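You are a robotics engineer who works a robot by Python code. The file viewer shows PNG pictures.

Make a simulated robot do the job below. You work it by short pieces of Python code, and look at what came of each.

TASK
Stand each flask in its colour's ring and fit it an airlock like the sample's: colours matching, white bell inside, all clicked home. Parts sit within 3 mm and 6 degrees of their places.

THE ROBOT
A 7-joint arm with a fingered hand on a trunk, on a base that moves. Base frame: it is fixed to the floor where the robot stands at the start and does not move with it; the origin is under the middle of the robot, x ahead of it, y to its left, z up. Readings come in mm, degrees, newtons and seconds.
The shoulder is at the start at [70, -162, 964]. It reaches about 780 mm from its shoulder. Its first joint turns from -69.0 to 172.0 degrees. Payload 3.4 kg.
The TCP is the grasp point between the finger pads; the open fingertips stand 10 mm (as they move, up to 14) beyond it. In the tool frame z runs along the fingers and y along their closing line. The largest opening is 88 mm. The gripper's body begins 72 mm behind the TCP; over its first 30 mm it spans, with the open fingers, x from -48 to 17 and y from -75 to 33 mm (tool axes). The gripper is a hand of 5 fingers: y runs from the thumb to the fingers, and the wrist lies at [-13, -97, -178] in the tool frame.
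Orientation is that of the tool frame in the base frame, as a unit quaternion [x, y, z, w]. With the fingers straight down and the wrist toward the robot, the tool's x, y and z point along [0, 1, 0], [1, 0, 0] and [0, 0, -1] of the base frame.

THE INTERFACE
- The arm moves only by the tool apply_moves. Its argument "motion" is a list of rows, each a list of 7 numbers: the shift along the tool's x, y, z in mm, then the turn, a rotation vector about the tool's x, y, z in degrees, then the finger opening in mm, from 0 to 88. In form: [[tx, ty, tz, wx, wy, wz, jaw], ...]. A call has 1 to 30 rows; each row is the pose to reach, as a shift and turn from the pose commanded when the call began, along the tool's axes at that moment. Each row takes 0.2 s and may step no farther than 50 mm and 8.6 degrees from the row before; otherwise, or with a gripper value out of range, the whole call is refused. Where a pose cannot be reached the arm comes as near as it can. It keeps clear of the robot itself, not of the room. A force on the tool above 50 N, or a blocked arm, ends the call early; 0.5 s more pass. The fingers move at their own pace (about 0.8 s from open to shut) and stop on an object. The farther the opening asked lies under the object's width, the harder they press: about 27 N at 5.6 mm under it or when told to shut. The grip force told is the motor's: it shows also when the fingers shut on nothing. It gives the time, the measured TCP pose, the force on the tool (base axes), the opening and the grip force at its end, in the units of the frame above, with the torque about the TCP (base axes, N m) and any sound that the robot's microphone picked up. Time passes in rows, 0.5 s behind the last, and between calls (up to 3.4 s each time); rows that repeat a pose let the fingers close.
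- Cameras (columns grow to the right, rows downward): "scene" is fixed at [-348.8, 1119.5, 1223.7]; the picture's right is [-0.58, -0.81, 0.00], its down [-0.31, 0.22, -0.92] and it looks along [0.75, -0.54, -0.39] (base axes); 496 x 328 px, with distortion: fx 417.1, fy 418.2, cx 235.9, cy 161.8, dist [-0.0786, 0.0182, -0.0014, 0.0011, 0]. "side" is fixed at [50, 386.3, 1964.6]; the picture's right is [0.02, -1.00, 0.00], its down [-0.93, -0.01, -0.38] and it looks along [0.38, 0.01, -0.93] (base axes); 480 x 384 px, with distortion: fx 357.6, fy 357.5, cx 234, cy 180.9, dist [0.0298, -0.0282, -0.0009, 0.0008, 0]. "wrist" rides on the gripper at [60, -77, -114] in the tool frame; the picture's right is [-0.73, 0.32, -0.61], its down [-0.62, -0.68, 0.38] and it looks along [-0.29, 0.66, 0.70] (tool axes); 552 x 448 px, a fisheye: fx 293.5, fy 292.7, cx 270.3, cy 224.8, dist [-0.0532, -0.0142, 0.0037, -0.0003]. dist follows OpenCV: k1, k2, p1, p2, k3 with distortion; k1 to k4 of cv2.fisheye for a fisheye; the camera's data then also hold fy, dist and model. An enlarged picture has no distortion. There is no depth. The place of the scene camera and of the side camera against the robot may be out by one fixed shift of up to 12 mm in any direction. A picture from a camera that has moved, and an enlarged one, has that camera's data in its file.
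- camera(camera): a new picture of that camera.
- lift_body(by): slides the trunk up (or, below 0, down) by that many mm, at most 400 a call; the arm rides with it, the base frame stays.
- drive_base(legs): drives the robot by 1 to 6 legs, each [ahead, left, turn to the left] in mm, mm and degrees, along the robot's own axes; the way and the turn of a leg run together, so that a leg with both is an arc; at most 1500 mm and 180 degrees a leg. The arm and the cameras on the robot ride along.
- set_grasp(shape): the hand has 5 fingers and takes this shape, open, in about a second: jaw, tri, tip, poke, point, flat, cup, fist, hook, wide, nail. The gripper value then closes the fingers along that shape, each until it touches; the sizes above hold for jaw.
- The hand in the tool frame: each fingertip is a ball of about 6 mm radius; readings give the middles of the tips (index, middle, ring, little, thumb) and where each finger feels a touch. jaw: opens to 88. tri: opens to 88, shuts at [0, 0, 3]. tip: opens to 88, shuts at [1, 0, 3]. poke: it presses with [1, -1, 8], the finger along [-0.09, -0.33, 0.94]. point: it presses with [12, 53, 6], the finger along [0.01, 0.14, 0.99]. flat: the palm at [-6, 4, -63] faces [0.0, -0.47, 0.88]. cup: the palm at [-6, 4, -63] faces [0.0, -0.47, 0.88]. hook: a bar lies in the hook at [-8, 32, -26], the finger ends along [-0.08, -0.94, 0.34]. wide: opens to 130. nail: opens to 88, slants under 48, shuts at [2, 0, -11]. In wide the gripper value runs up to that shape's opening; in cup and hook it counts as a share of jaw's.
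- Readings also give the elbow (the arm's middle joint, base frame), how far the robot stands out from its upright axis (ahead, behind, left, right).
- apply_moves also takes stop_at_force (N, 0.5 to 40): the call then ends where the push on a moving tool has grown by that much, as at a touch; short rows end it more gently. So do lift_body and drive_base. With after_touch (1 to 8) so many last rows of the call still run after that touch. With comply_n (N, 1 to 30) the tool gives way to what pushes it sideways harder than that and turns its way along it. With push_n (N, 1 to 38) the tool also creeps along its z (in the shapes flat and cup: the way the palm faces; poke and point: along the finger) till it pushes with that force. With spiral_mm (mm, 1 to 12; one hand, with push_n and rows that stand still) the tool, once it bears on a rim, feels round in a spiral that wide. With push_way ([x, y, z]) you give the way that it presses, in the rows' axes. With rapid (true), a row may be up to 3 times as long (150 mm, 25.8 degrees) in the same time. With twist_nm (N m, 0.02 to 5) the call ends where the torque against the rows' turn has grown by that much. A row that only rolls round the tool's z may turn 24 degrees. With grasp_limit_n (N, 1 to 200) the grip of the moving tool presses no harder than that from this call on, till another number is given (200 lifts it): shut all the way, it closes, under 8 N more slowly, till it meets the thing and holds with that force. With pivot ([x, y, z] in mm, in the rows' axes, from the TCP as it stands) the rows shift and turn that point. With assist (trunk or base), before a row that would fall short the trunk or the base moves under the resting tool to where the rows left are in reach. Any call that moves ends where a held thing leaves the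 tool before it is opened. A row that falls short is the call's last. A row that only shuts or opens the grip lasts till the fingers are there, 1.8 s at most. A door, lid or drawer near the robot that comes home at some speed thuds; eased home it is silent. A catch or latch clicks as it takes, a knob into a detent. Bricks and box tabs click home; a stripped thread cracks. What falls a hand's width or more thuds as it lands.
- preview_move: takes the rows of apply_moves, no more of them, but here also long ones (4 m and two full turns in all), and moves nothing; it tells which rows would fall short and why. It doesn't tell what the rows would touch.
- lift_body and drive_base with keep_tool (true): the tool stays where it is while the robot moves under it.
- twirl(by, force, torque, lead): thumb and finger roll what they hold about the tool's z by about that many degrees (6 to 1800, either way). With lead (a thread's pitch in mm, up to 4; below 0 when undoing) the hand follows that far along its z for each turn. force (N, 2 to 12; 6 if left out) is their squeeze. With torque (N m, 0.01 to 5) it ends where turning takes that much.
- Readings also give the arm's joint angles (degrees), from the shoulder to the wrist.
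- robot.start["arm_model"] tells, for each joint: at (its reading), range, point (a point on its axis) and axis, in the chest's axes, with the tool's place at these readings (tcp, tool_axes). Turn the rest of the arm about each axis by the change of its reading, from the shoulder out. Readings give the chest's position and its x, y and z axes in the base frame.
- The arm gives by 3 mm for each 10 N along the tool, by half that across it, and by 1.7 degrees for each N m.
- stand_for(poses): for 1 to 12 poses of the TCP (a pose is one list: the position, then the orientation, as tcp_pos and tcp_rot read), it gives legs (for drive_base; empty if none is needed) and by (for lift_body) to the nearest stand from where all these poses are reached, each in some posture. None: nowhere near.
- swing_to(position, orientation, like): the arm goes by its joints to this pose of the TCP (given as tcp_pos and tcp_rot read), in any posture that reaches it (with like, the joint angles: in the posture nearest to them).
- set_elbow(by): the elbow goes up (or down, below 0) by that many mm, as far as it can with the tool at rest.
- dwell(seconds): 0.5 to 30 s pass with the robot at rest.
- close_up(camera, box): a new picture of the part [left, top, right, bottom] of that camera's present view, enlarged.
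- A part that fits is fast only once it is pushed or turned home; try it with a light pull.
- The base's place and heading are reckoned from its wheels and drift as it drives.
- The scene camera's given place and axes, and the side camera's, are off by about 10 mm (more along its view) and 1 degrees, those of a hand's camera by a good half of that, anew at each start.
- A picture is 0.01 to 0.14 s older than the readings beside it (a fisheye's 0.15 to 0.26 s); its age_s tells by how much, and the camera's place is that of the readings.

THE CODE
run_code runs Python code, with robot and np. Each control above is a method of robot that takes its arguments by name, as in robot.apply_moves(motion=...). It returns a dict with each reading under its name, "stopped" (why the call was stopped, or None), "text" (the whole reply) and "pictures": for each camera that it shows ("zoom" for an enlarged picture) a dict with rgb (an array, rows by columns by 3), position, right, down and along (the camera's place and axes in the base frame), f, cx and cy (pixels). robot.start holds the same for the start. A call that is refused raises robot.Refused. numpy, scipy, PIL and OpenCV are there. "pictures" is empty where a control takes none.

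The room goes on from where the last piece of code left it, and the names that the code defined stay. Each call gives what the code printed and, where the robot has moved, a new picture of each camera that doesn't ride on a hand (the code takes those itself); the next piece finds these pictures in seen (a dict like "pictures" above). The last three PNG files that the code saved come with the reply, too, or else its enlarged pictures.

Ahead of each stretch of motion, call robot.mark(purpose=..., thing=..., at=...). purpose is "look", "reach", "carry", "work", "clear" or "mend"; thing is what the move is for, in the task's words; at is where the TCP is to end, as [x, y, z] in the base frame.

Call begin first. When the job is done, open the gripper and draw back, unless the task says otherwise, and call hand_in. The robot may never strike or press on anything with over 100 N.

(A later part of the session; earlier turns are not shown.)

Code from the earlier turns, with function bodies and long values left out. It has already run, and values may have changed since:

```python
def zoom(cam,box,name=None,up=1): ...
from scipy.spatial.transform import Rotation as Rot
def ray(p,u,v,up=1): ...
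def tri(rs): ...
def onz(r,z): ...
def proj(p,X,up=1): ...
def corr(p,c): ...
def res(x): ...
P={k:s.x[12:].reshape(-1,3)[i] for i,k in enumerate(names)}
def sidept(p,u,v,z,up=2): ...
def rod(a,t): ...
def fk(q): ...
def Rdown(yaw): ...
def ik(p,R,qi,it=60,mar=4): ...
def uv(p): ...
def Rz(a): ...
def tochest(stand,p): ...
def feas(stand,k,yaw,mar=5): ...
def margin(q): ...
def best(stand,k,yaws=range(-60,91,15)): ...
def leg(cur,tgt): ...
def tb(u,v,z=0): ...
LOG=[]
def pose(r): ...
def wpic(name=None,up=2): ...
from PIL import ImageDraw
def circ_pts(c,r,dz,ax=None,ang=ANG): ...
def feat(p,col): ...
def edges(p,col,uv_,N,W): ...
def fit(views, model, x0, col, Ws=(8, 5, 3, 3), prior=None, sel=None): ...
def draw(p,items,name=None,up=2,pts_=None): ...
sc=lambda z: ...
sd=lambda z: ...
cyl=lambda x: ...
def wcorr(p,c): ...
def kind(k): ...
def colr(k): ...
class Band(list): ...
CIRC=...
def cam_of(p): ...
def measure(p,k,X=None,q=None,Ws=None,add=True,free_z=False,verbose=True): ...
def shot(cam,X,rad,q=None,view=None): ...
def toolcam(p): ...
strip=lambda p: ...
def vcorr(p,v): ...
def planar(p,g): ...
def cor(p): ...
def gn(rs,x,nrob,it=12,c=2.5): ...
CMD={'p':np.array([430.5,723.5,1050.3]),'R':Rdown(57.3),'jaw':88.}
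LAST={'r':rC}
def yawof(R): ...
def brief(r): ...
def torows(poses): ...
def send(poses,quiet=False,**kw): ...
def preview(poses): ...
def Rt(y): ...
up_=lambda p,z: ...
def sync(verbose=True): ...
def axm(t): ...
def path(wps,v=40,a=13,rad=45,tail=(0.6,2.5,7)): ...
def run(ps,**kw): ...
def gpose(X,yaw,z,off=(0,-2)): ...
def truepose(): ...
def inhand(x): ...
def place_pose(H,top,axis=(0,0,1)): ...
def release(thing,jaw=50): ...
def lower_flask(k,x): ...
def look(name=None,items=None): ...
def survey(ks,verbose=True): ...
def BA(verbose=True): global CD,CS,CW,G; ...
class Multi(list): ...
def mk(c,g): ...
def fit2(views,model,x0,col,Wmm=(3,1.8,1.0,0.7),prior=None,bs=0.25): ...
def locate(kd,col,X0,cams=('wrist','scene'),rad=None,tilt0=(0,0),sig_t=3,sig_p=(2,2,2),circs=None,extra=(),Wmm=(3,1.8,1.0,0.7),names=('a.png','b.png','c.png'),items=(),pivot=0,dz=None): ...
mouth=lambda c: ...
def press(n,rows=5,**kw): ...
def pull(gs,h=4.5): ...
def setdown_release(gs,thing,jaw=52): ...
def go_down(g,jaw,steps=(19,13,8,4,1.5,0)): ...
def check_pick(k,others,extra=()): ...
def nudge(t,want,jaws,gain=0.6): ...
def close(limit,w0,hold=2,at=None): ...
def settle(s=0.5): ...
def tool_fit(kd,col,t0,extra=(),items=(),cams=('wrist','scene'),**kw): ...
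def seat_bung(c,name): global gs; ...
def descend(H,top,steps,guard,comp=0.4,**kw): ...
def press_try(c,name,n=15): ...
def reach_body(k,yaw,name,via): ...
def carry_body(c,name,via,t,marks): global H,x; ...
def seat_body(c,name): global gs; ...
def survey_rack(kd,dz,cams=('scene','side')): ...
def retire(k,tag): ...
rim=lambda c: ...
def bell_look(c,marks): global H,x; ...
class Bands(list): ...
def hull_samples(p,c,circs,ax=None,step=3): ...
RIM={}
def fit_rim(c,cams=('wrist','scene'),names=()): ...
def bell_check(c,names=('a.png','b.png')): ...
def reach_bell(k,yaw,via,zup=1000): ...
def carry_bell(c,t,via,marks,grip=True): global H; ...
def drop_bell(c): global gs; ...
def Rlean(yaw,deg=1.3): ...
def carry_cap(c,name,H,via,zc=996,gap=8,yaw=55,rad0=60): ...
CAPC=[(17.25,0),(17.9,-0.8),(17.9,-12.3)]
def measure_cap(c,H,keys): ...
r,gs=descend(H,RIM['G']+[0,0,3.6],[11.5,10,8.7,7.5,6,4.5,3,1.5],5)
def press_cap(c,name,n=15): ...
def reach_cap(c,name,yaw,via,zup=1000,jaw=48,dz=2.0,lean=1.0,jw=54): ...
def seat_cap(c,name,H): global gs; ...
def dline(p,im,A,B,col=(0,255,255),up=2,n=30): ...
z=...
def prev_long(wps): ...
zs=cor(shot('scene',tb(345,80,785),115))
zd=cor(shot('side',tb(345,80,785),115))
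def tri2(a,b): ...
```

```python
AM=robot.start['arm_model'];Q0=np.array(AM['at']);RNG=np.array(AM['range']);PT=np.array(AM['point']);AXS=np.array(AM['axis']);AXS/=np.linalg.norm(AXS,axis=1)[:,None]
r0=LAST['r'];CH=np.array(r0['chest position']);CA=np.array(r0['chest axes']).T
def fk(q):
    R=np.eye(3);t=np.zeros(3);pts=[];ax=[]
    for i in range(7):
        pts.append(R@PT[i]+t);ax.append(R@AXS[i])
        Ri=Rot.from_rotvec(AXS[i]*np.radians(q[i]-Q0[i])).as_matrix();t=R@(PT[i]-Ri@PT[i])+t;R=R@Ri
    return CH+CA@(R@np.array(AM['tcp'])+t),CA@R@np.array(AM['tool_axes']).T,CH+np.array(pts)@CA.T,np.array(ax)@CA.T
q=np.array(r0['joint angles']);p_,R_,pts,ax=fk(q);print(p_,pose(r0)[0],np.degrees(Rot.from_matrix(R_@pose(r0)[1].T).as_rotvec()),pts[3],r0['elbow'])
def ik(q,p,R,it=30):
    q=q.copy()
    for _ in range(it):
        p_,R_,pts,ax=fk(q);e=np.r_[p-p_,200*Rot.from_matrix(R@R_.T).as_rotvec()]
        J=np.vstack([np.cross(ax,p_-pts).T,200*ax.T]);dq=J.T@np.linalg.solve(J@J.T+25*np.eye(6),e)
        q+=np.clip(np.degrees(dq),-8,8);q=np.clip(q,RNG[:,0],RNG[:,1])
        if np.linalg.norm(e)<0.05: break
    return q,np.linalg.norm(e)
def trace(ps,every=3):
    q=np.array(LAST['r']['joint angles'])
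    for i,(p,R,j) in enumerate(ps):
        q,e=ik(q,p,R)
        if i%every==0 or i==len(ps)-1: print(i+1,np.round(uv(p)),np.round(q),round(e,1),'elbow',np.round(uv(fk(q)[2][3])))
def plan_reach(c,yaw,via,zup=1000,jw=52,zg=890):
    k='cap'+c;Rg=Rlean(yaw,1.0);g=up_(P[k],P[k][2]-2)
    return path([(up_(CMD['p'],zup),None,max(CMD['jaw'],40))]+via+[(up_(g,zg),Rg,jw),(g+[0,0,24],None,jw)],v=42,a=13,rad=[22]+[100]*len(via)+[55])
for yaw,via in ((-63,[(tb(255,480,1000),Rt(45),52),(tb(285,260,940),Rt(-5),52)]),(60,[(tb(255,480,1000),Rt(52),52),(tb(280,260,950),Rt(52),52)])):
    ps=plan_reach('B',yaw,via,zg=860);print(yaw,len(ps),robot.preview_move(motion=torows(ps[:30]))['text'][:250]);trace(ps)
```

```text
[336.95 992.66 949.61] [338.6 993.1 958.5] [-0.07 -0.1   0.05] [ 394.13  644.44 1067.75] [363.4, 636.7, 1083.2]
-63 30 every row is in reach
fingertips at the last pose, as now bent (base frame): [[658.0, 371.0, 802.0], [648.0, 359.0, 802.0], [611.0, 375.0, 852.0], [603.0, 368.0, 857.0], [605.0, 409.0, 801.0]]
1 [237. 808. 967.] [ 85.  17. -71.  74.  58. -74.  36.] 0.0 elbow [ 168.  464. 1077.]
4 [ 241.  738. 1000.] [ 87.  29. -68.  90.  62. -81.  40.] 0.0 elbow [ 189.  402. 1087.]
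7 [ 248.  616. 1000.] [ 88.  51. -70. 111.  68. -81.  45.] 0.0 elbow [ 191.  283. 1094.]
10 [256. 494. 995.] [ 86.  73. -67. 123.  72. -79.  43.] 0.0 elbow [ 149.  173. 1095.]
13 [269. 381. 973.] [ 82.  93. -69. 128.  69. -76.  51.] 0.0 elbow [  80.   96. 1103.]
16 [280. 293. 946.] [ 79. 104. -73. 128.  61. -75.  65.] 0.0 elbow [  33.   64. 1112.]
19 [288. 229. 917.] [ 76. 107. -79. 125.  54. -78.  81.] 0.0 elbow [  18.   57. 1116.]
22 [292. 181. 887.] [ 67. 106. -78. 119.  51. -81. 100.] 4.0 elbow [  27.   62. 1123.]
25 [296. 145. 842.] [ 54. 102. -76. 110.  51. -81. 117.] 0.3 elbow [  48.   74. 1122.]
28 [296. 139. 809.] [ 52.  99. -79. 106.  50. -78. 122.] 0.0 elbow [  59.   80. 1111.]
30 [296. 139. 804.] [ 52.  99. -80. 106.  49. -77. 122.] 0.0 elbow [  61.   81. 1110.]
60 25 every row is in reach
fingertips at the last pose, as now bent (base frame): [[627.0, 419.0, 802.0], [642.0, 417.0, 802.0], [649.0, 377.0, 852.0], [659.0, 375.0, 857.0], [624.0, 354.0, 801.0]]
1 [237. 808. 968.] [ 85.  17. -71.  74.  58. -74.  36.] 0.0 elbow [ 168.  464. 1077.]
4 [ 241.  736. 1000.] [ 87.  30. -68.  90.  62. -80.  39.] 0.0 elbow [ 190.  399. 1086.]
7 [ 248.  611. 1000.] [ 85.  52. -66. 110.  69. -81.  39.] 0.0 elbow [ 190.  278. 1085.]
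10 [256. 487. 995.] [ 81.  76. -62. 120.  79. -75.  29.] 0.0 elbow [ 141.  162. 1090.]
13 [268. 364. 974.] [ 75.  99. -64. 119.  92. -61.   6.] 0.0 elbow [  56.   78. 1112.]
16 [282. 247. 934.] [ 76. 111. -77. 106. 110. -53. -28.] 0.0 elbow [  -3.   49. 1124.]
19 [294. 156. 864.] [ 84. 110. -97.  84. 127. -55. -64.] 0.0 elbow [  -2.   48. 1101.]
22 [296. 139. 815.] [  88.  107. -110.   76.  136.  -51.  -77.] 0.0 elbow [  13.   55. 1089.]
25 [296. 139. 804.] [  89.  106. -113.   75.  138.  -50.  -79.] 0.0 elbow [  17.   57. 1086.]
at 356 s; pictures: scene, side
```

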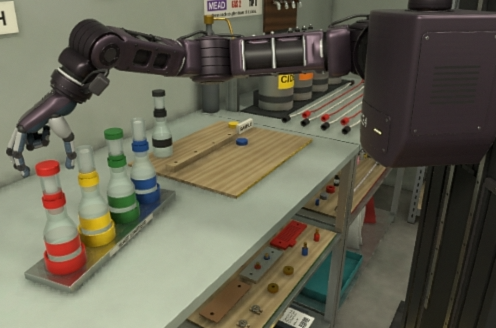

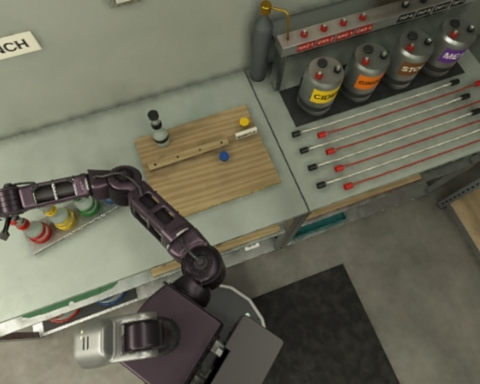

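```python
import re
last=None
for t in LOG:
    m=re.search(r'tcp_pos: (\[.*?\])',t);mq=re.search(r'tcp_rot: (\[.*?\])',t);mj=re.search(r'joint angles: (\[.*?\])',t);me=re.search(r'elbow: (\[.*?\])',t);ma=re.search(r"tool's z of: (\[.*?\])",t)
    if not(m and mq and mj): continue
    p=np.array(eval(m.group(1)));R=Rot.from_quat(eval(mq.group(1))).as_matrix()
    if uv(p)[1]<260 and (last is None or np.linalg.norm(p-last)>40):
        y=R[:,1];print(np.round(uv(p)),'yaw',round(np.degrees(np.arctan2(y[1],y[0]))-20.6),mj.group(1),np.round(uv(np.array(eval(me.group(1))))),ma and ma.group(1));last=p
for yaw in (58,62,66):
    ps=plan_reach('B',yaw,[(tb(255,480,1000),Rt(55),52),(tb(280,260,950),Rt(56),52)],zg=860)
    g=up_(P['capB'],779.7);ps+=[(g+[0,0,s],ps[-1][1],47) for s in (12,5,0)]
    print(yaw,len(ps),robot.preview_move(motion=torows(ps[:30]))['text'][:400])
```

```text
[252. 252. 917.] yaw 35 [104.3, 117.0, -99.0, 122.1, 80.7, -59.0, 7.6] [ -64.   42. 1076.] [50.0, -60.0]
[252. 257. 873.] yaw 35 [101.0, 116.3, -106.6, 121.3, 75.2, -49.2, 9.7] [ -66.   44. 1077.] [60.0, -70.0]
[303.  47. 869.] yaw 5 [107.1, 121.3, -103.8, 88.8, 80.8, -52.3, -0.2] [ -84.   43. 1056.] [70.0, -50.0]
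[208. 112. 870.] yaw 30 [105.1, 135.5, -101.3, 109.9, 92.2, -56.7, -22.4] [-163.   35. 1044.] [210.0, -60.0]
[422.  84. 871.] yaw -3 [82.5, 96.3, -93.4, 66.5, 85.6, -42.6, 13.5] [  34.   87. 1103.] [80.0, -20.0]
[175. 215. 792.] yaw 38 [88.6, 126.2, -119.2, 123.8, 71.6, -26.5, -0.3] [-120.   32. 1096.] [0.0, 0.0]
[435. 221. 817.] yaw 16 [70.3, 85.5, -89.6, 72.0, 85.8, -33.6, 12.0] [  76.  124. 1091.] [0.0, 0.0]
[347. 129. 858.] yaw 12 [69.3, 108.3, -89.7, 90.1, 90.9, -32.5, 8.2] [ -18.   59. 1132.] [0.0, -60.0]
[348. 215. 856.] yaw 20 [60.5, 103.6, -80.3, 98.5, 81.9, -33.1, 18.4] [   6.   74. 1131.] [70.0, -70.0]
[377. 260. 826.] yaw 22 [73.6, 93.1, -93.0, 92.7, 73.7, -34.4, 23.7] [  46.   94. 1106.] [110.0, 0.0]
[159. 166. 827.] yaw 40 [88.2, 135.6, -111.1, 120.7, 96.3, -34.2, -28.4] [-171.   29. 1102.] [10.0, -90.0]
[192.  29. 827.] yaw 25 [99.2, 136.9, -107.1, 94.1, 106.2, -47.6, -41.5] [-176.   36. 1062.] [20.0, -50.0]
58 28 every row is in reach
fingertips at the last pose, as now bent (base frame): [[628.0, 419.0, 778.0], [643.0, 416.0, 778.0], [649.0, 377.0, 828.0], [658.0, 374.0, 833.0], [623.0, 354.0, 777.0]]
62 28 every row is in reach
fingertips at the last pose, as now bent (base frame): [[625.0, 419.0, 778.0], [641.0, 417.0, 778.0], [649.0, 378.0, 828.0], [659.0, 376.0, 833.0], [625.0, 354.0, 777.0]]
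66 28 every row is in reach
fingertips at the last pose, as now bent (base frame): [[623.0, 419.0, 778.0], [639.0, 418.0, 778.0], [650.0, 379.0, 828.0], [660.0, 378.0, 833.0], [627.0, 354.0, 777.0]]
at 356 s; pictures: scene, side
```

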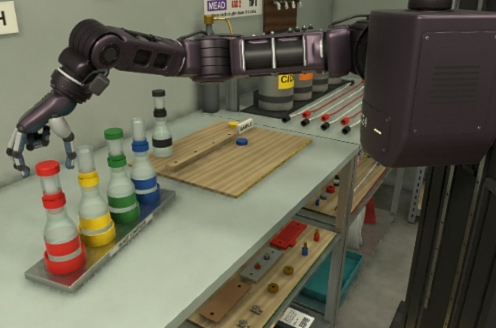

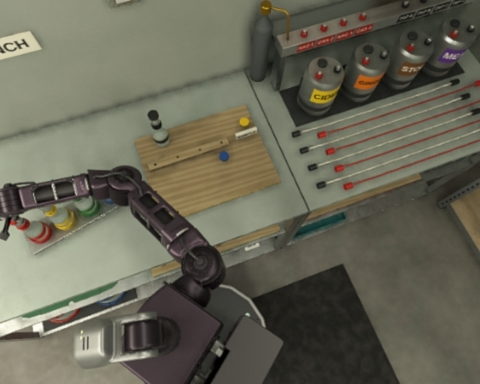

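```python
def reach_cap(c,name,yaw,via,zup=1000,jaw=48,dz=2.0,lean=1.0,jw=54,zg=890):
    k='cap'+c;Rg=Rlean(yaw,lean);g=up_(P[k],P[k][2]-dz)-Rt(yaw)@[0.2,0.2,0]
    robot.mark(purpose='reach',thing=name,at=g.tolist())
    ps=path([(up_(CMD['p'],zup),None,max(CMD['jaw'],40))]+via+[(up_(g,zg),Rg,jw),(g+[0,0,24],None,jw)],v=42,a=13,rad=[22]+[100]*len(via)+[55]);print(len(ps))
    r=run(ps)
    assert np.linalg.norm((pose(r)[0]-CMD['p'])[:2])<5
    h=24;r=send([(g+[0,0,s],CMD['R'],jaw+(jw-jaw)*s/h) for s in (19,14,9,5,2.5,1,0)],stop_at_force=4)
    if r['stopped']: sync()
    r=settle();print(r['fingertips']);return g
g=reach_cap('B','blue cap',62,[(tb(255,480,1000),Rt(55),52),(tb(280,260,950),Rt(56),52)],jaw=47,jw=52,zg=865)
t=check_pick('capB',['samp','capY'])
z=shot('scene',P['capB']+[0,0,15],70);draw(cor(z),[(P['capB'],CAPC,None)],'b.png')
z=shot('scene',RIM['R']+[0,0,-85],125);draw(cor(z),[(RIM['R']+[0,0,3.6],CAPC,None),(RIM['R'],CIRC['stk'],None,(0,255,255))],'c.png')
```

```text
25
t=360.9 tcp=[630.7 385.  803. ] err=[ 1.24 -1.26 -0.69] rot_err=[-0.06  0.3  -0.04] F=[0.6, 0.4, 0.2] M=[-0.01, 0.02, -0.01] gap=51.0 grip=0.2 q=[83.6, 104.6, -110.7, 74.2, 142.4, -49.8, -83.3] stopped=None
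   > joints allow a turn about the tool's z of: [30.0, -30.0]
t=363.5 tcp=[629.6 385.3 779. ] err=[ 0.14 -0.96 -0.69] rot_err=[ 0.04  0.06 -0.15] F=[0.6, 1.1, 0.5] M=[0.01, -0.02, 0.01] gap=47.3 grip=0.0 q=[83.3, 102.3, -116.2, 72.4, 148.8, -46.4, -88.8] stopped=None
   > joints allow a turn about the tool's z of: [30.0, -10.0]
t=364.0 tcp=[629.5 385.4 779. ] err=[ 0.04 -0.86 -0.69] rot_err=[ 0.15  0.06 -0.15] F=[0.8, -0.3, -0.1] M=[-0.01, 0.02, 0.0] gap=47.3 grip=0.1 q=[83.3, 102.3, -116.2, 72.4, 148.8, -46.5, -88.8] stopped=None
   > mean force: [0.0, 0.29, -0.18]
[[6.9, 29.8, 3.1], [-7.3, 30.3, 2.7], [-21.4, -6.7, -46.1], [-30.6, -6.8, -50.4], [0.6, -30.0, 2.9]]
v60 mean pose minus cmd [ 0.04 -0.26 -1.24]
capY out of view
capB in tool [ 0.3   0.67 -3.14] true-cmd [-0.   -0.39 -1.12]
at 364 s; pictures: scene, side, a.png, b.png, c.png
```

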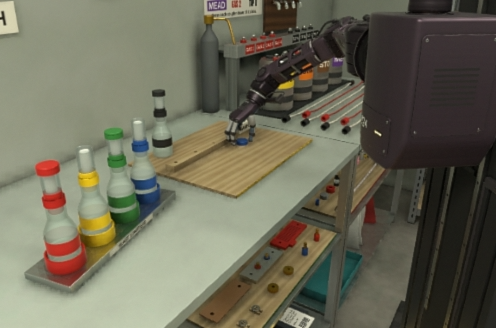

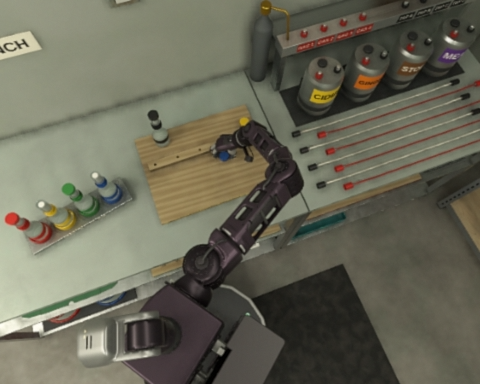

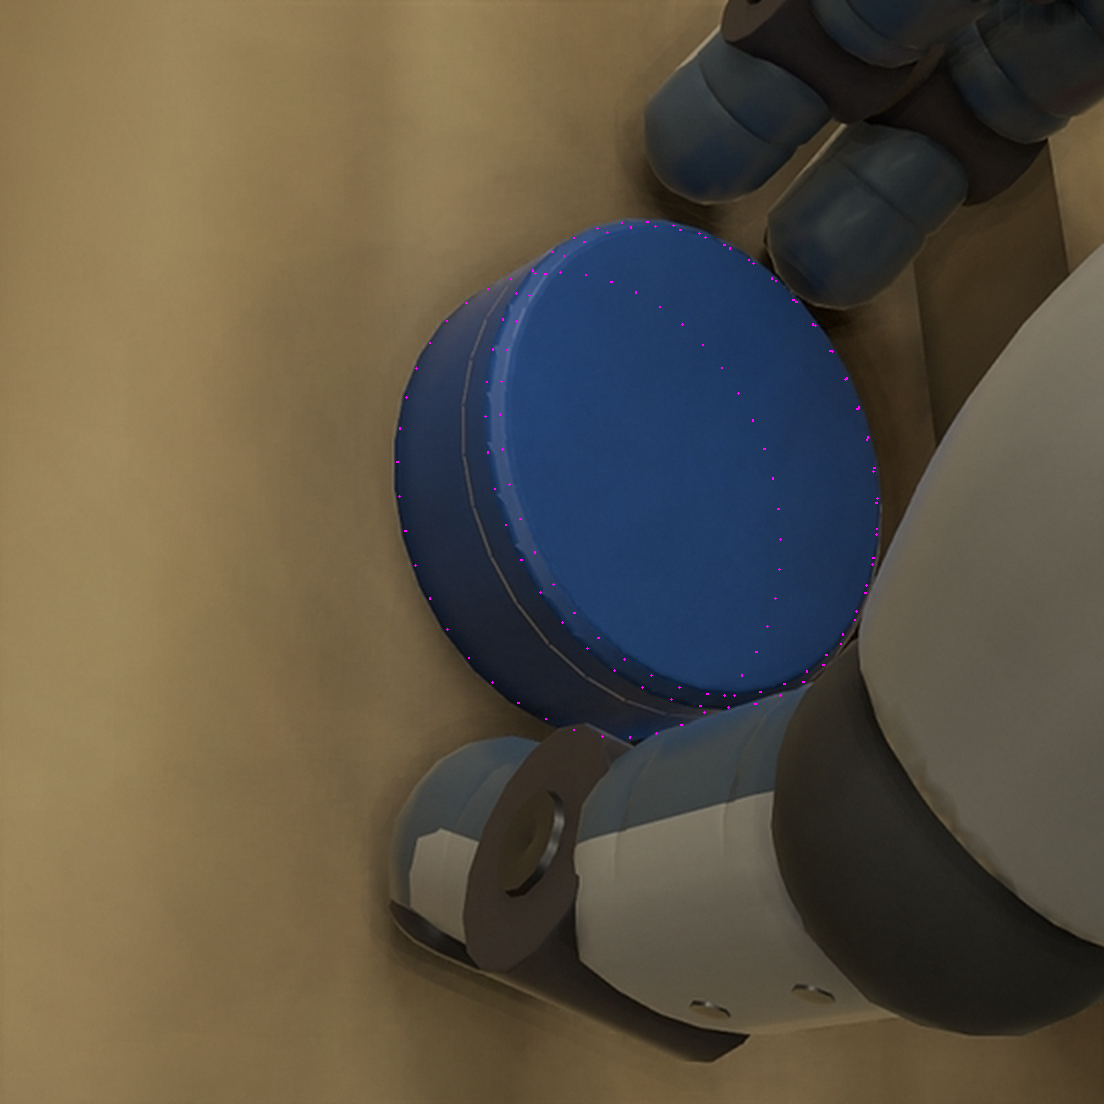

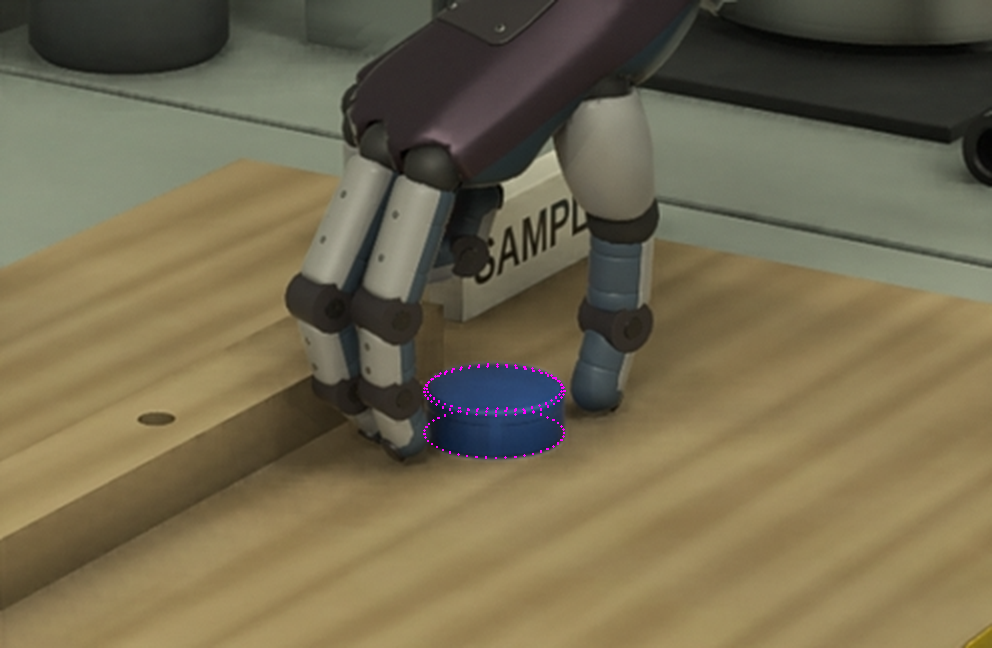

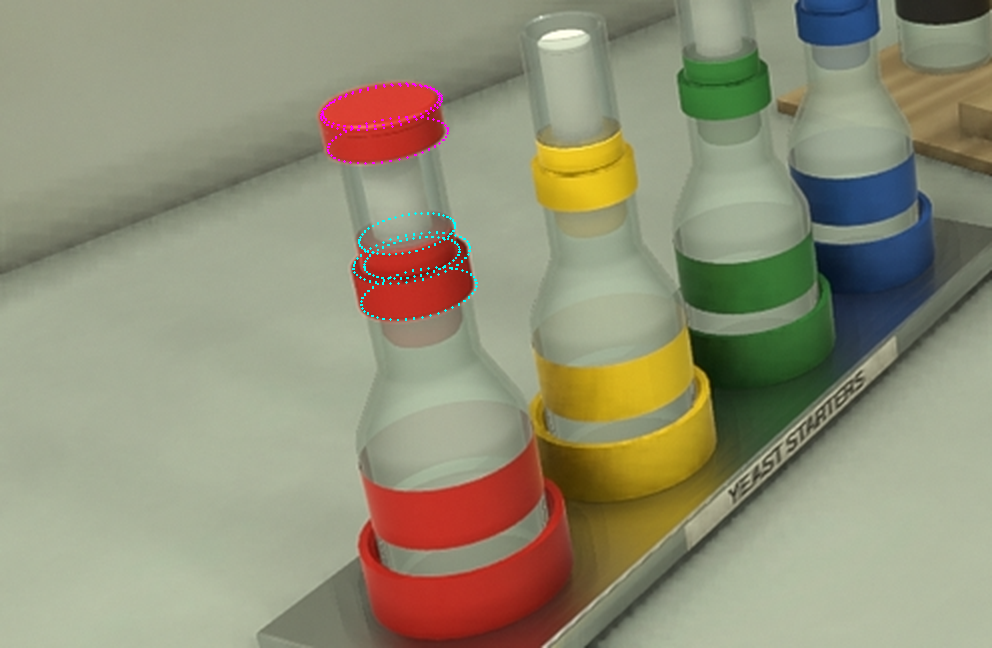

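```python
r=close(20,[],hold=2,at=CMD['p']+[0,0,0.3])
w=look();x,H=tool_fit('cap','B',[0,0.5,-3.2],cams=('wrist',),sig_t=1.0,names=(),circs=CAPC)
assert 23<r['finger_gap']<32 and np.abs(H[0][:2]).max()<3.5
CMD['jaw']=0
r=carry_cap('B','blue cap',(H[0]+[-0.2,0.3,0],H[1]),[(up_(CMD['p'],860),None,0),(tb(288,350,985),Rt(55),0)],zc=996,rad0=50);print(r['fingertips'],r['touch'])
x,H=measure_cap('B',H,['ringR','ringY','ringG','ringB'])
```

```text
t=365.9 tcp=[628.9 386.2 780.2] err=[-0.56 -0.06  0.21] rot_err=[ 0.15  0.06 -0.15] F=[0.3, -0.4, -0.1] M=[0.0, -0.01, 0.0] gap=24.6 grip=20.2 q=[83.2, 102.4, -116.0, 72.7, 148.5, -46.5, -88.6] stopped=None
   > mean force: [-0.02, -0.31, 0.2]
   > touch: [[6.7, 16.1, 3.4], [-5.5, 16.4, 4.1], -, -, [0.7, -17.9, 2.1]]
   > joints allow a turn about the tool's z of: [30.0, -10.0]
[[8.3, 19.3, 4.8], [-7.6, 19.6, 3.1], [-20.7, -6.2, -52.0], [-29.7, -6.3, -57.3], [-0.3, -20.9, 2.0]]
v61 mean pose minus cmd [-0.7  -0.08  0.02]
capB top=[628.4  386.24 784.03] tilt=[ 0.27 -0.88] [wrist 74/109 bias 0.02]
in hand [ 0.37  0.1  -4.02] [0.91 0.7 ] true-cmd [-0.7  -0.08  0.02]
19
t=370.8 tcp=[478.1 777.9 974.9] err=[0.72 1.69 0.49] rot_err=[-0.11  0.11  0.05] F=[-0.5, -0.7, 0.0] M=[0.02, 0.0, -0.02] gap=24.6 grip=19.8 q=[84.4, 62.5, -72.2, 107.0, 74.2, -68.5, 26.4] stopped=None
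   > touch: [[6.0, 17.3, 2.9], [-6.7, 15.5, 3.4], -, -, [0.4, -18.4, 1.8]]
   > joints allow a turn about the tool's z of: [100.0, -60.0]
t=371.3 tcp=[478.  777.9 975. ] err=[0.62 1.69 0.59] rot_err=[-0.11  0.11  0.05] F=[-0.3, 0.0, -0.6] M=[0.03, 0.01, -0.02] gap=23.7 grip=19.8 q=[84.4, 62.5, -72.2, 107.0, 74.2, -68.5, 26.4] stopped=None
   > mean force: [-0.27, 0.22, -0.31]
   > touch: [[6.2, 15.8, 2.8], [-6.4, 17.3, 3.5], -, -, [-0.8, -18.2, 1.8]]
[[7.1, 18.5, 2.9], [-6.9, 19.0, 3.1], [-22.3, -3.0, -55.0], [-30.7, -4.0, -58.6], [-0.8, -20.2, 2.7]] [[6.2, 15.8, 2.8], [-6.4, 17.3, 3.5], None, None, [-0.8, -18.2, 1.8]]
v62 mean pose minus cmd [0.95 1.   0.86]
capB top=[478.03 777.01 979.43] tilt=[-0.29 -0.13] [wrist 76/109 bias -0.00]
in hand [-0.32  0.18 -4.17] [1.22 0.9 ] true-cmd [0.24 0.77 0.86]
capB top=[478.52 777.69 978.43] tilt=[-1.06 -0.62] [wrist 75/109 bias 0.08] [scene 96/118 bias 0.00]
in hand [-0.65  0.95 -3.16] [1.88 1.53] true-cmd [0.24 0.77 0.86]
stkB top=[476.9  776.58 958.39] tilt=[-0.09  0.34] [wrist 83/94 bias 0.04] [scene 76/131 bias 0.15]
rim B [476.9  776.58 958.39] vs bung [0.39 0.24 0.63]
cap minus rim [ 1.62  1.11 20.05] H [-0.54  0.68 -3.51] [1.55 1.22]
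at 371 s; pictures: scene, side, a.png, b.png
```

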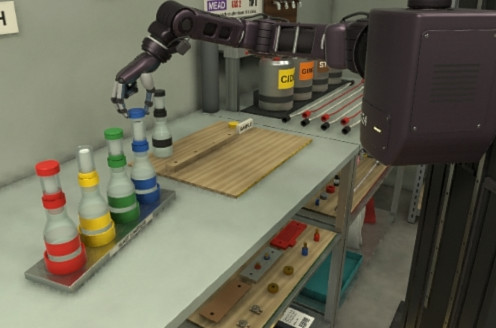

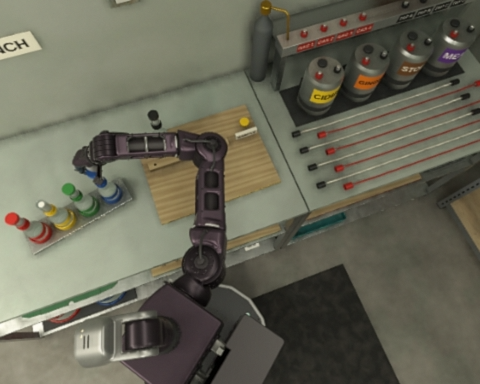

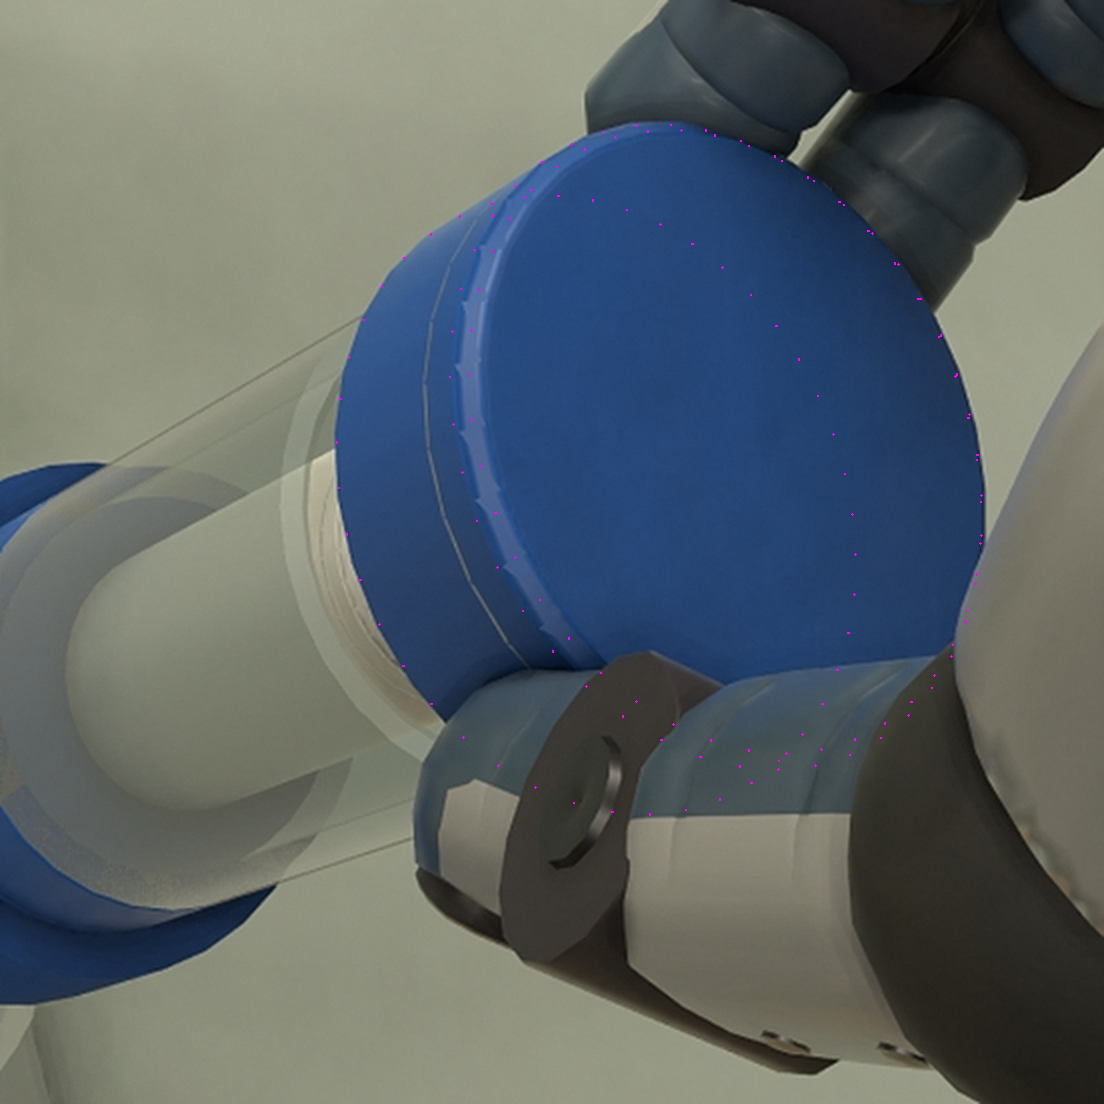

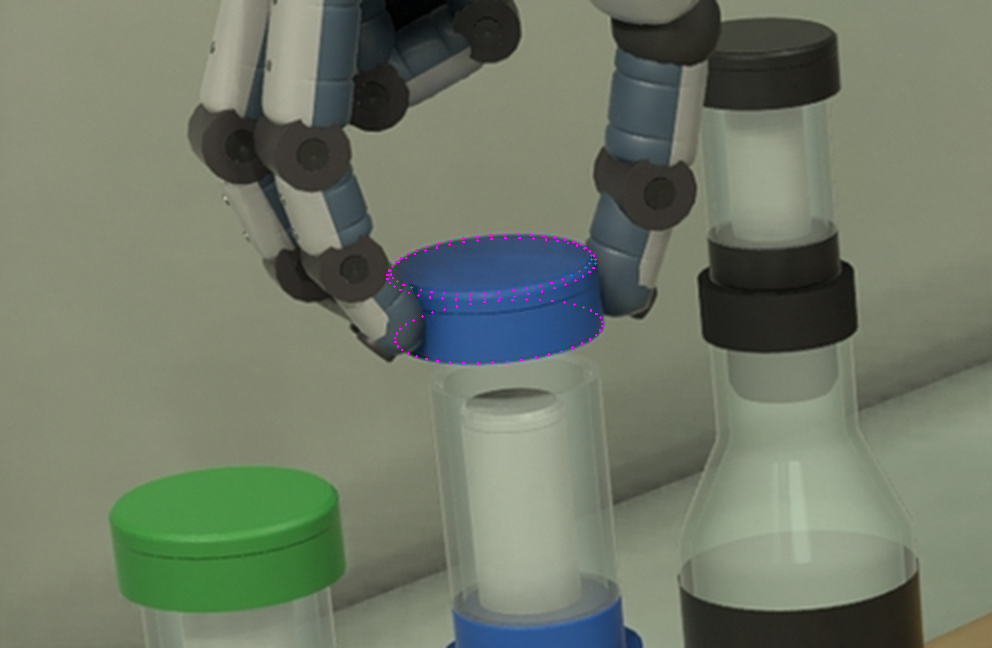

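```python
ok=seat_cap('B','blue cap',H);print(ok)
```

```text
t=373.6 tcp=[476.4 776.8 961.5] err=[0.35 0.96 1.53] rot_err=[0.1  0.09 0.05] F=[-0.5, 0.1, 0.7] M=[0.02, 0.02, 0.0] gap=24.1 grip=19.8 q=[82.1, 63.3, -72.4, 107.8, 72.8, -65.9, 27.1] stopped=None
   > touch: [[5.8, 16.2, 2.6], [-4.8, 16.3, 2.9], -, -, [2.2, -17.9, 2.8]]
   > joints allow a turn about the tool's z of: [100.0, -60.0]
tcp above seated 3.026151225109743 cmd above 1.5 side [0.26 0.65]
t=374.8 tcp=[477.9 776.6 958.3] err=[ 1.85  0.76 -1.67] rot_err=[ 0.4  -0.3   0.16] F=[0.2, -2.9, 14.6] M=[0.0, 0.02, -0.02] gap=24.2 grip=19.5 q=[81.1, 63.2, -72.4, 107.2, 72.0, -64.7, 26.7] stopped=None
   > mean force: [0.52, -1.2, 10.06]
   > touch: [[5.9, 16.2, 3.0], [-5.6, 16.6, 2.4], -, -, [1.1, -17.4, 2.6]]
   > joints allow a turn about the tool's z of: [110.0, -60.0]
   > heard: snap
sync: dp [  0.3    1.1  -10.95] dR [-0.01  0.01 -0.01] rms 0.84
pressed [ 1.76  0.45 -0.17]
t=376.1 tcp=[475.7 776.4 965.7] err=[-0.44  0.25  2.73] rot_err=[0.   0.09 0.17] F=[0.3, 0.2, -2.2] M=[0.02, -0.03, 0.0] gap=24.3 grip=20.4 q=[82.2, 63.3, -71.8, 108.1, 72.9, -66.5, 27.2] stopped=None
   > mean force: [0.06, -0.23, -2.14]
   > touch: [[6.5, 16.7, 2.4], [-6.3, 16.3, 2.6], -, -, [1.2, -18.5, 1.7]]
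   > joints allow a turn about the tool's z of: [100.0, -60.0]
tcp above seated 7.226151225109788
True
at 376 s; pictures: scene, side, b.png
```

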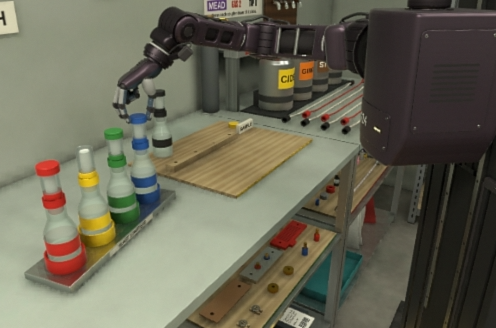

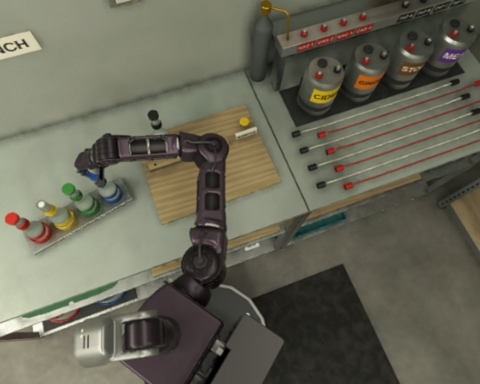

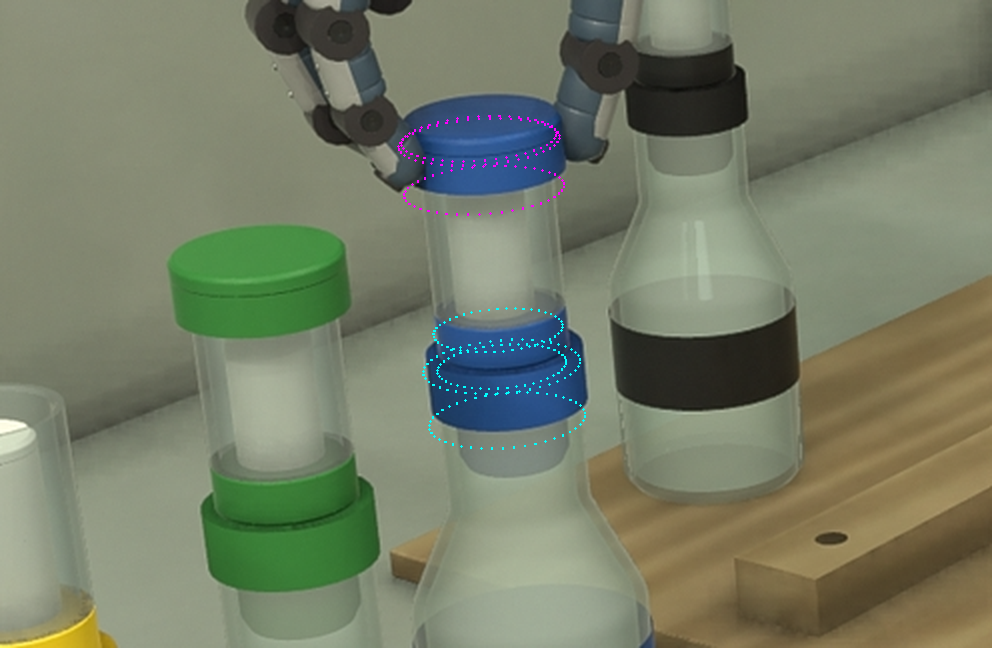

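```python
viaY=[(tb(292,390,1000),Rt(45),52),(tb(350,170,935),Rt(-5),52)]
def plan_from(p0,R0,j0,f):
    old=dict(CMD);CMD.update(p=p0,R=R0,jaw=j0)
    try: return f()
    finally: CMD.update(old)
ps=plan_from(gs,CMD['R'],52,lambda:plan_reach('Y',-42,viaY,zg=860));g=up_(P['capY'],779.7);ps+=[(g,ps[-1][1],47)]
tx=robot.preview_move(motion=torows(ps[:30]))['text'];print(len(ps),tx[:300]);trace(ps)
assert tx.startswith('every row') and len(ps)<=30
r=setdown_release(gs+[0.4,-0.3,0.3],'blue cap',jaw=52)
g=reach_cap('Y','yellow cap',-42,viaY,jaw=47,jw=52,zg=860,dz=1.8)
t=check_pick('capY',[])
z=shot('scene',P['capY']+[0,0,15],70);draw(cor(z),[(P['capY'],CAPC,None)],'b.png')
z=shot('scene',RIM['B']+[0,0,-85],125);draw(cor(z),[(RIM['B']+[0,0,3.6],CAPC,None),(RIM['B'],CIRC['stk'],None,(0,255,255))],'c.png')
```

```text
25 every row is in reach
fingertips at the last pose, as now bent (base frame): [[796.0, 310.0, 777.0], [791.0, 296.0, 777.0], [764.0, 291.0, 835.0], [760.0, 283.0, 839.0], [757.0, 318.0, 776.0]]
1 [291. 558. 967.] [ 84.  63. -71. 107.  75. -68.  26.] 0.0 elbow [ 173.  221. 1083.]
4 [ 291.  491. 1000.] [ 87.  74. -68. 112.  80. -72.  24.] 0.0 elbow [ 148.  172. 1097.]
7 [301. 371. 990.] [ 85.  92. -69. 115.  82. -69.  22.] 0.0 elbow [  81.   96. 1103.]
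10 [325. 267. 964.] [ 82. 104. -73. 112.  76. -64.  31.] 0.0 elbow [  32.   64. 1110.]
13 [351. 173. 932.] [ 79. 107. -79. 102.  68. -60.  43.] 0.0 elbow [  16.   56. 1113.]
16 [382.  82. 892.] [ 77. 104. -85.  85.  63. -56.  55.] 0.0 elbow [  33.   64. 1108.]
19 [404.  20. 839.] [ 74.  95. -93.  64.  64. -48.  63.] 0.0 elbow [  70.   88. 1092.]
22 [406.  16. 808.] [ 71.  92. -98.  59.  67. -43.  66.] 0.0 elbow [  82.   97. 1084.]
25 [406.  16. 780.] [  68.   89. -101.   56.   69.  -37.   69.] 0.0 elbow [  92.  107. 1075.]
t=377.8 tcp=[476.9 776.2 960.1] err=[0.36 0.35 1.63] rot_err=[0.   0.09 0.17] F=[0.0, -0.5, -0.5] M=[-0.01, -0.01, 0.0] gap=51.7 grip=0.0 q=[81.4, 63.5, -72.0, 108.2, 72.5, -65.8, 27.2] stopped=None
   > joints allow a turn about the tool's z of: [100.0, -60.0]
24
t=383.7 tcp=[775.  312.  803.7] err=[-0.38  2.25 -0.2 ] rot_err=[-0.15  0.86  0.27] F=[0.5, 0.3, 0.0] M=[-0.01, 0.01, -0.02] gap=51.4 grip=0.0 q=[59.0, 91.0, -88.2, 59.4, 66.9, -41.8, 67.5] stopped=None
   > joints allow a turn about the tool's z of: [30.0, -10.0]
t=385.5 tcp=[776.7 310.2 781.2] err=[1.32 0.45 1.3 ] rot_err=[-0.4   0.83  0.52] F=[1.0, 0.1, -0.3] M=[0.0, -0.01, 0.01] gap=47.5 grip=0.1 q=[55.9, 88.4, -89.6, 56.0, 68.3, -37.8, 68.5] stopped=None
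   > joints allow a turn about the tool's z of: [20.0, -10.0]
t=386.0 tcp=[776.6 310.4 781.2] err=[1.22 0.65 1.3 ] rot_err=[-0.4   0.83  0.52] F=[-0.9, 0.1, -0.3] M=[0.0, -0.01, 0.0] gap=47.2 grip=0.0 q=[55.9, 88.4, -89.6, 56.0, 68.3, -37.8, 68.5] stopped=None
   > mean force: [0.05, 0.05, -0.33]
[[7.5, 30.0, 2.7], [-6.2, 30.3, 3.2], [-21.3, -6.0, -46.0], [-31.1, -6.6, -52.0], [0.4, -30.1, 2.8]]
v63 mean pose minus cmd [0.68 0.73 1.14]
capY in tool [-1.1   0.   -0.98] true-cmd [0.58 1.01 0.89]
at 386 s; pictures: scene, side, a.png, b.png, c.png
```

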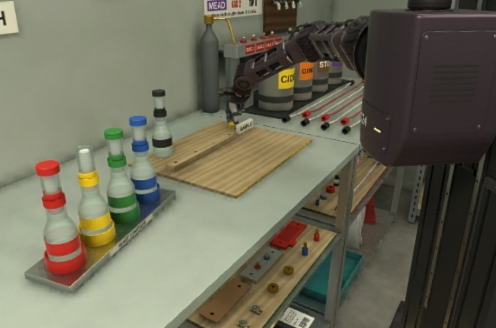

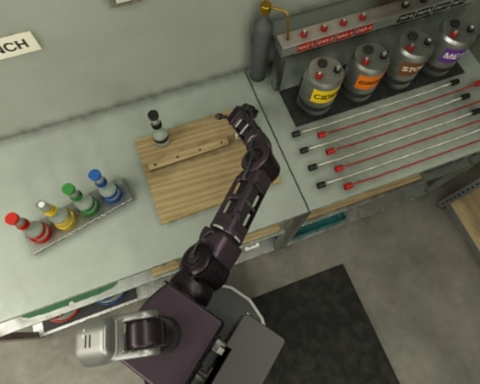

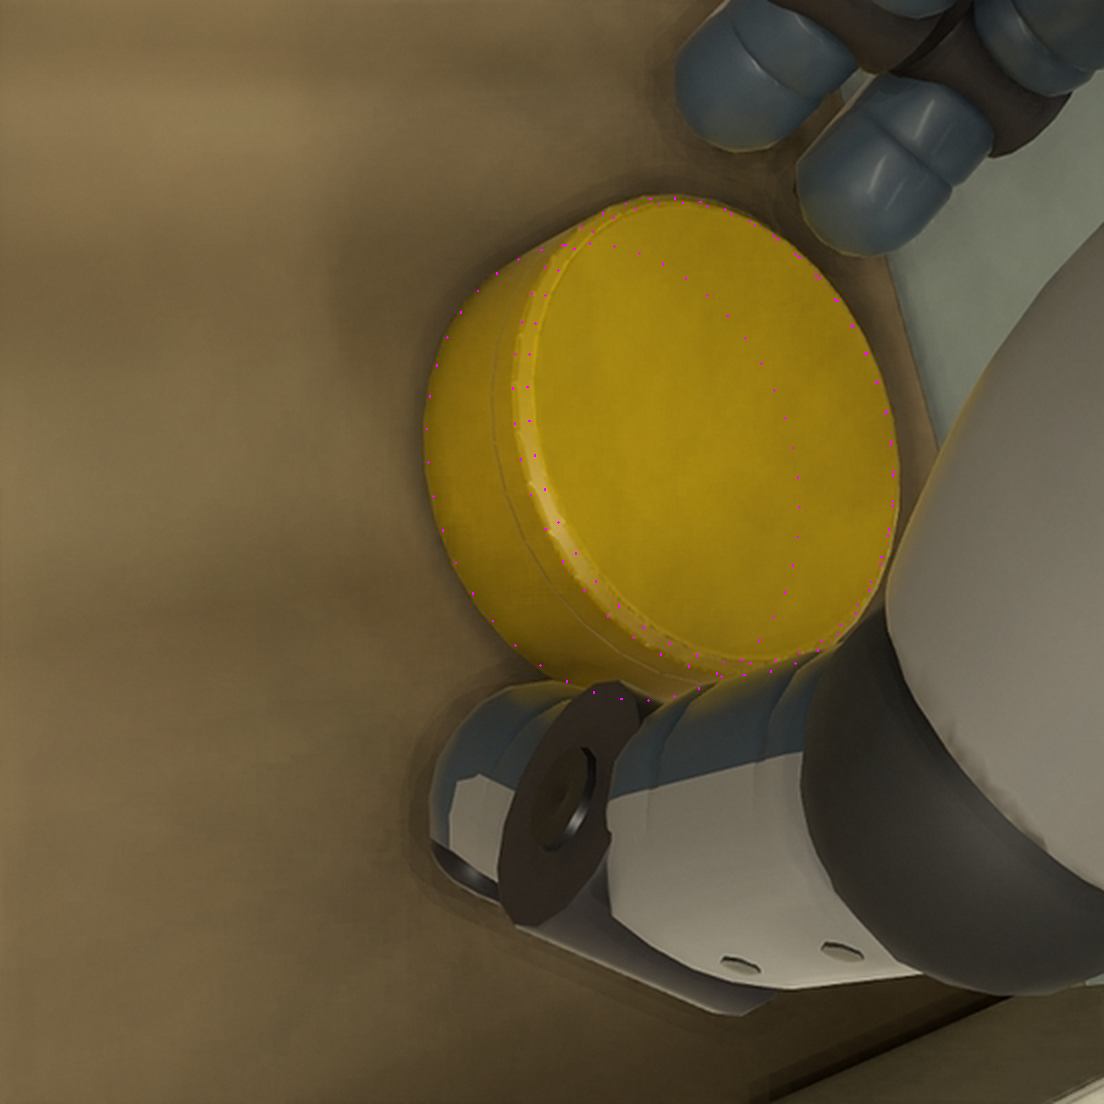

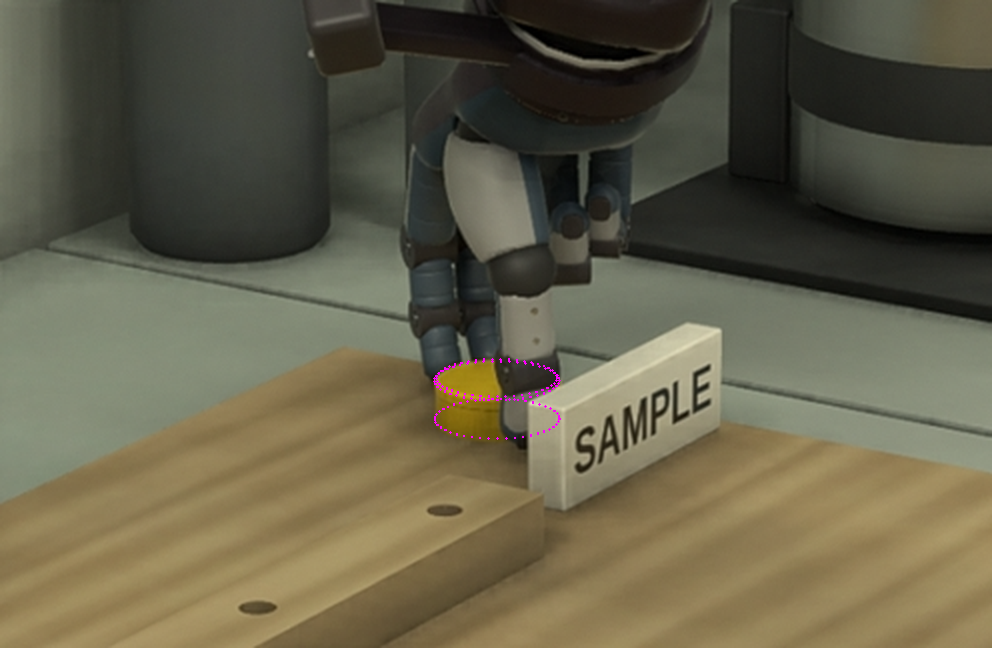

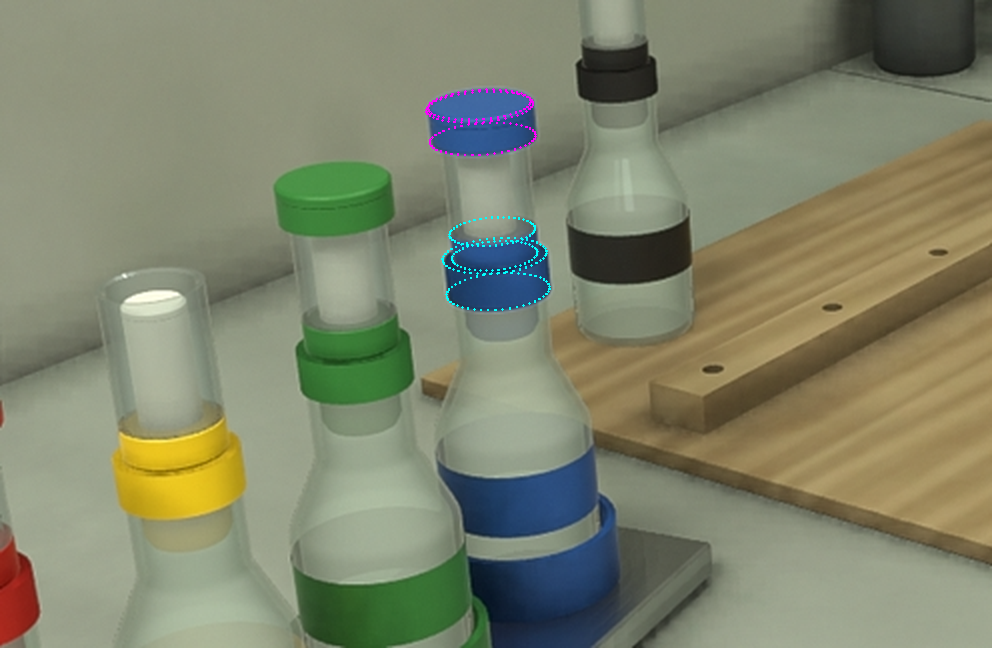

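```python
at=CMD['p']+CMD['R']@[-1.1,0,0]+[0,0,-1.4]
robot.mark(purpose='reach',thing='yellow cap',at=at.tolist())
r=close(20,[47],hold=2,at=at)
w=look();x,H=tool_fit('cap','Y',[0,0.3,-3.0],cams=('wrist',),sig_t=1.0,names=('c.png',),circs=CAPC)
assert 23<r['finger_gap']<32 and np.abs(H[0][:2]).max()<3.5 and H[0][2]<-1.5 and np.abs(np.degrees(H[1][:2])).max()<4
CMD['jaw']=0
r=carry_cap('Y','yellow cap',(H[0]+[-0.3,0.4,0.3],H[1]),[(up_(CMD['p'],860),None,0),(tb(350,170,935),Rt(-5),0),(tb(292,390,998),Rt(45),0)],zc=998,rad0=45);print(r['fingertips'],r['touch'])
x,H=measure_cap('Y',H,['ringR','ringY','ringG'])
```

```text
t=387.5 tcp=[776.  310.5 778.2] err=[ 1.02  1.77 -0.3 ] rot_err=[-0.09  0.77  0.77] F=[0.3, -0.3, 2.9] M=[-0.02, -0.03, -0.01] gap=29.7 grip=20.6 q=[55.4, 88.1, -89.7, 55.6, 68.8, -37.2, 68.3] stopped=None
   > mean force: [0.48, -0.15, 1.52]
   > touch: [[7.1, 16.9, 4.3], [-5.7, 17.2, 3.8], -, -, [0.1, -18.3, 1.7]]
   > joints allow a turn about the tool's z of: [20.0, -10.0]
[[7.9, 19.3, 2.9], [-7.6, 20.5, 3.6], [-20.5, -6.0, -48.8], [-29.5, -7.3, -53.6], [0.5, -22.1, 1.6]]
v64 mean pose minus cmd [0.52 2.23 0.2 ]
capY top=[774.53 311.43 782.61] tilt=[-0.55 -0.63] [wrist 76/109 bias 0.03]
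in hand [ 0.07 -1.05 -3.91] [-0.11 -0.44] true-cmd [0.52 2.23 0.2 ]
28
t=393.6 tcp=[383.8 926.3 975. ] err=[-0.41  5.55  0.38] rot_err=[ 0.04  0.4  -0.07] F=[0.1, -0.1, -0.3] M=[-0.04, 0.02, 0.01] gap=25.0 grip=19.8 q=[86.5, 30.9, -74.0, 88.0, 62.9, -74.9, 37.3] stopped=None
   > touch: [[5.8, 16.3, 3.8], [-6.9, 17.6, 3.5], -, -, [-0.3, -18.1, 1.5]]
   > joints allow a turn about the tool's z of: [80.0, -60.0]
t=394.1 tcp=[382.5 924.9 975.3] err=[-1.71  4.15  0.68] rot_err=[-0.07  0.41 -0.07] F=[0.1, -0.4, -0.6] M=[-0.03, 0.03, -0.01] gap=25.0 grip=20.5 q=[86.4, 31.1, -74.0, 88.2, 62.9, -74.9, 37.4] stopped=None
   > mean force: [0.19, 0.22, 0.38]
   > touch: [[6.0, 16.4, 2.8], [-6.3, 16.6, 3.0], -, -, [-0.6, -17.2, 2.0]]
[[8.0, 18.2, 3.1], [-8.1, 18.5, 3.4], [-20.9, -4.2, -55.4], [-31.2, -4.7, -59.7], [-0.5, -20.8, 1.8]] [[6.0, 16.4, 2.8], [-6.3, 16.6, 3.0], None, None, [-0.6, -17.2, 2.0]]
v65 mean pose minus cmd [-1.67  4.5  -0.05]
capY top=[383.61 926.02 978.45] tilt=[0.27 1.  ] [wrist 78/109 bias -0.02]
in hand [-0.8   0.5  -3.68] [-0.81 -0.57] true-cmd [-1.52  4.95  0.15]
capY top=[383.76 926.1  978.42] tilt=[-1.29  1.78] [wrist 77/110 bias 0.07] [scene 93/118 bias -0.01]
in hand [-0.92  0.62 -3.66] [-1.18  1.13] true-cmd [-1.52  4.95  0.15]
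stkY top=[383.86 920.01 958.35] tilt=[-0.05  0.26] [wrist 80/94 bias 0.03] [scene 122/130 bias 0.12]
rim Y [383.86 920.01 958.35] vs bung [ 0.36 -0.06  0.55]
cap minus rim [-0.11  6.1  20.07] H [-0.88  0.58 -3.67] [-1.    0.28]
at 394 s; pictures: scene, side, c.png, a.png, b.png
```

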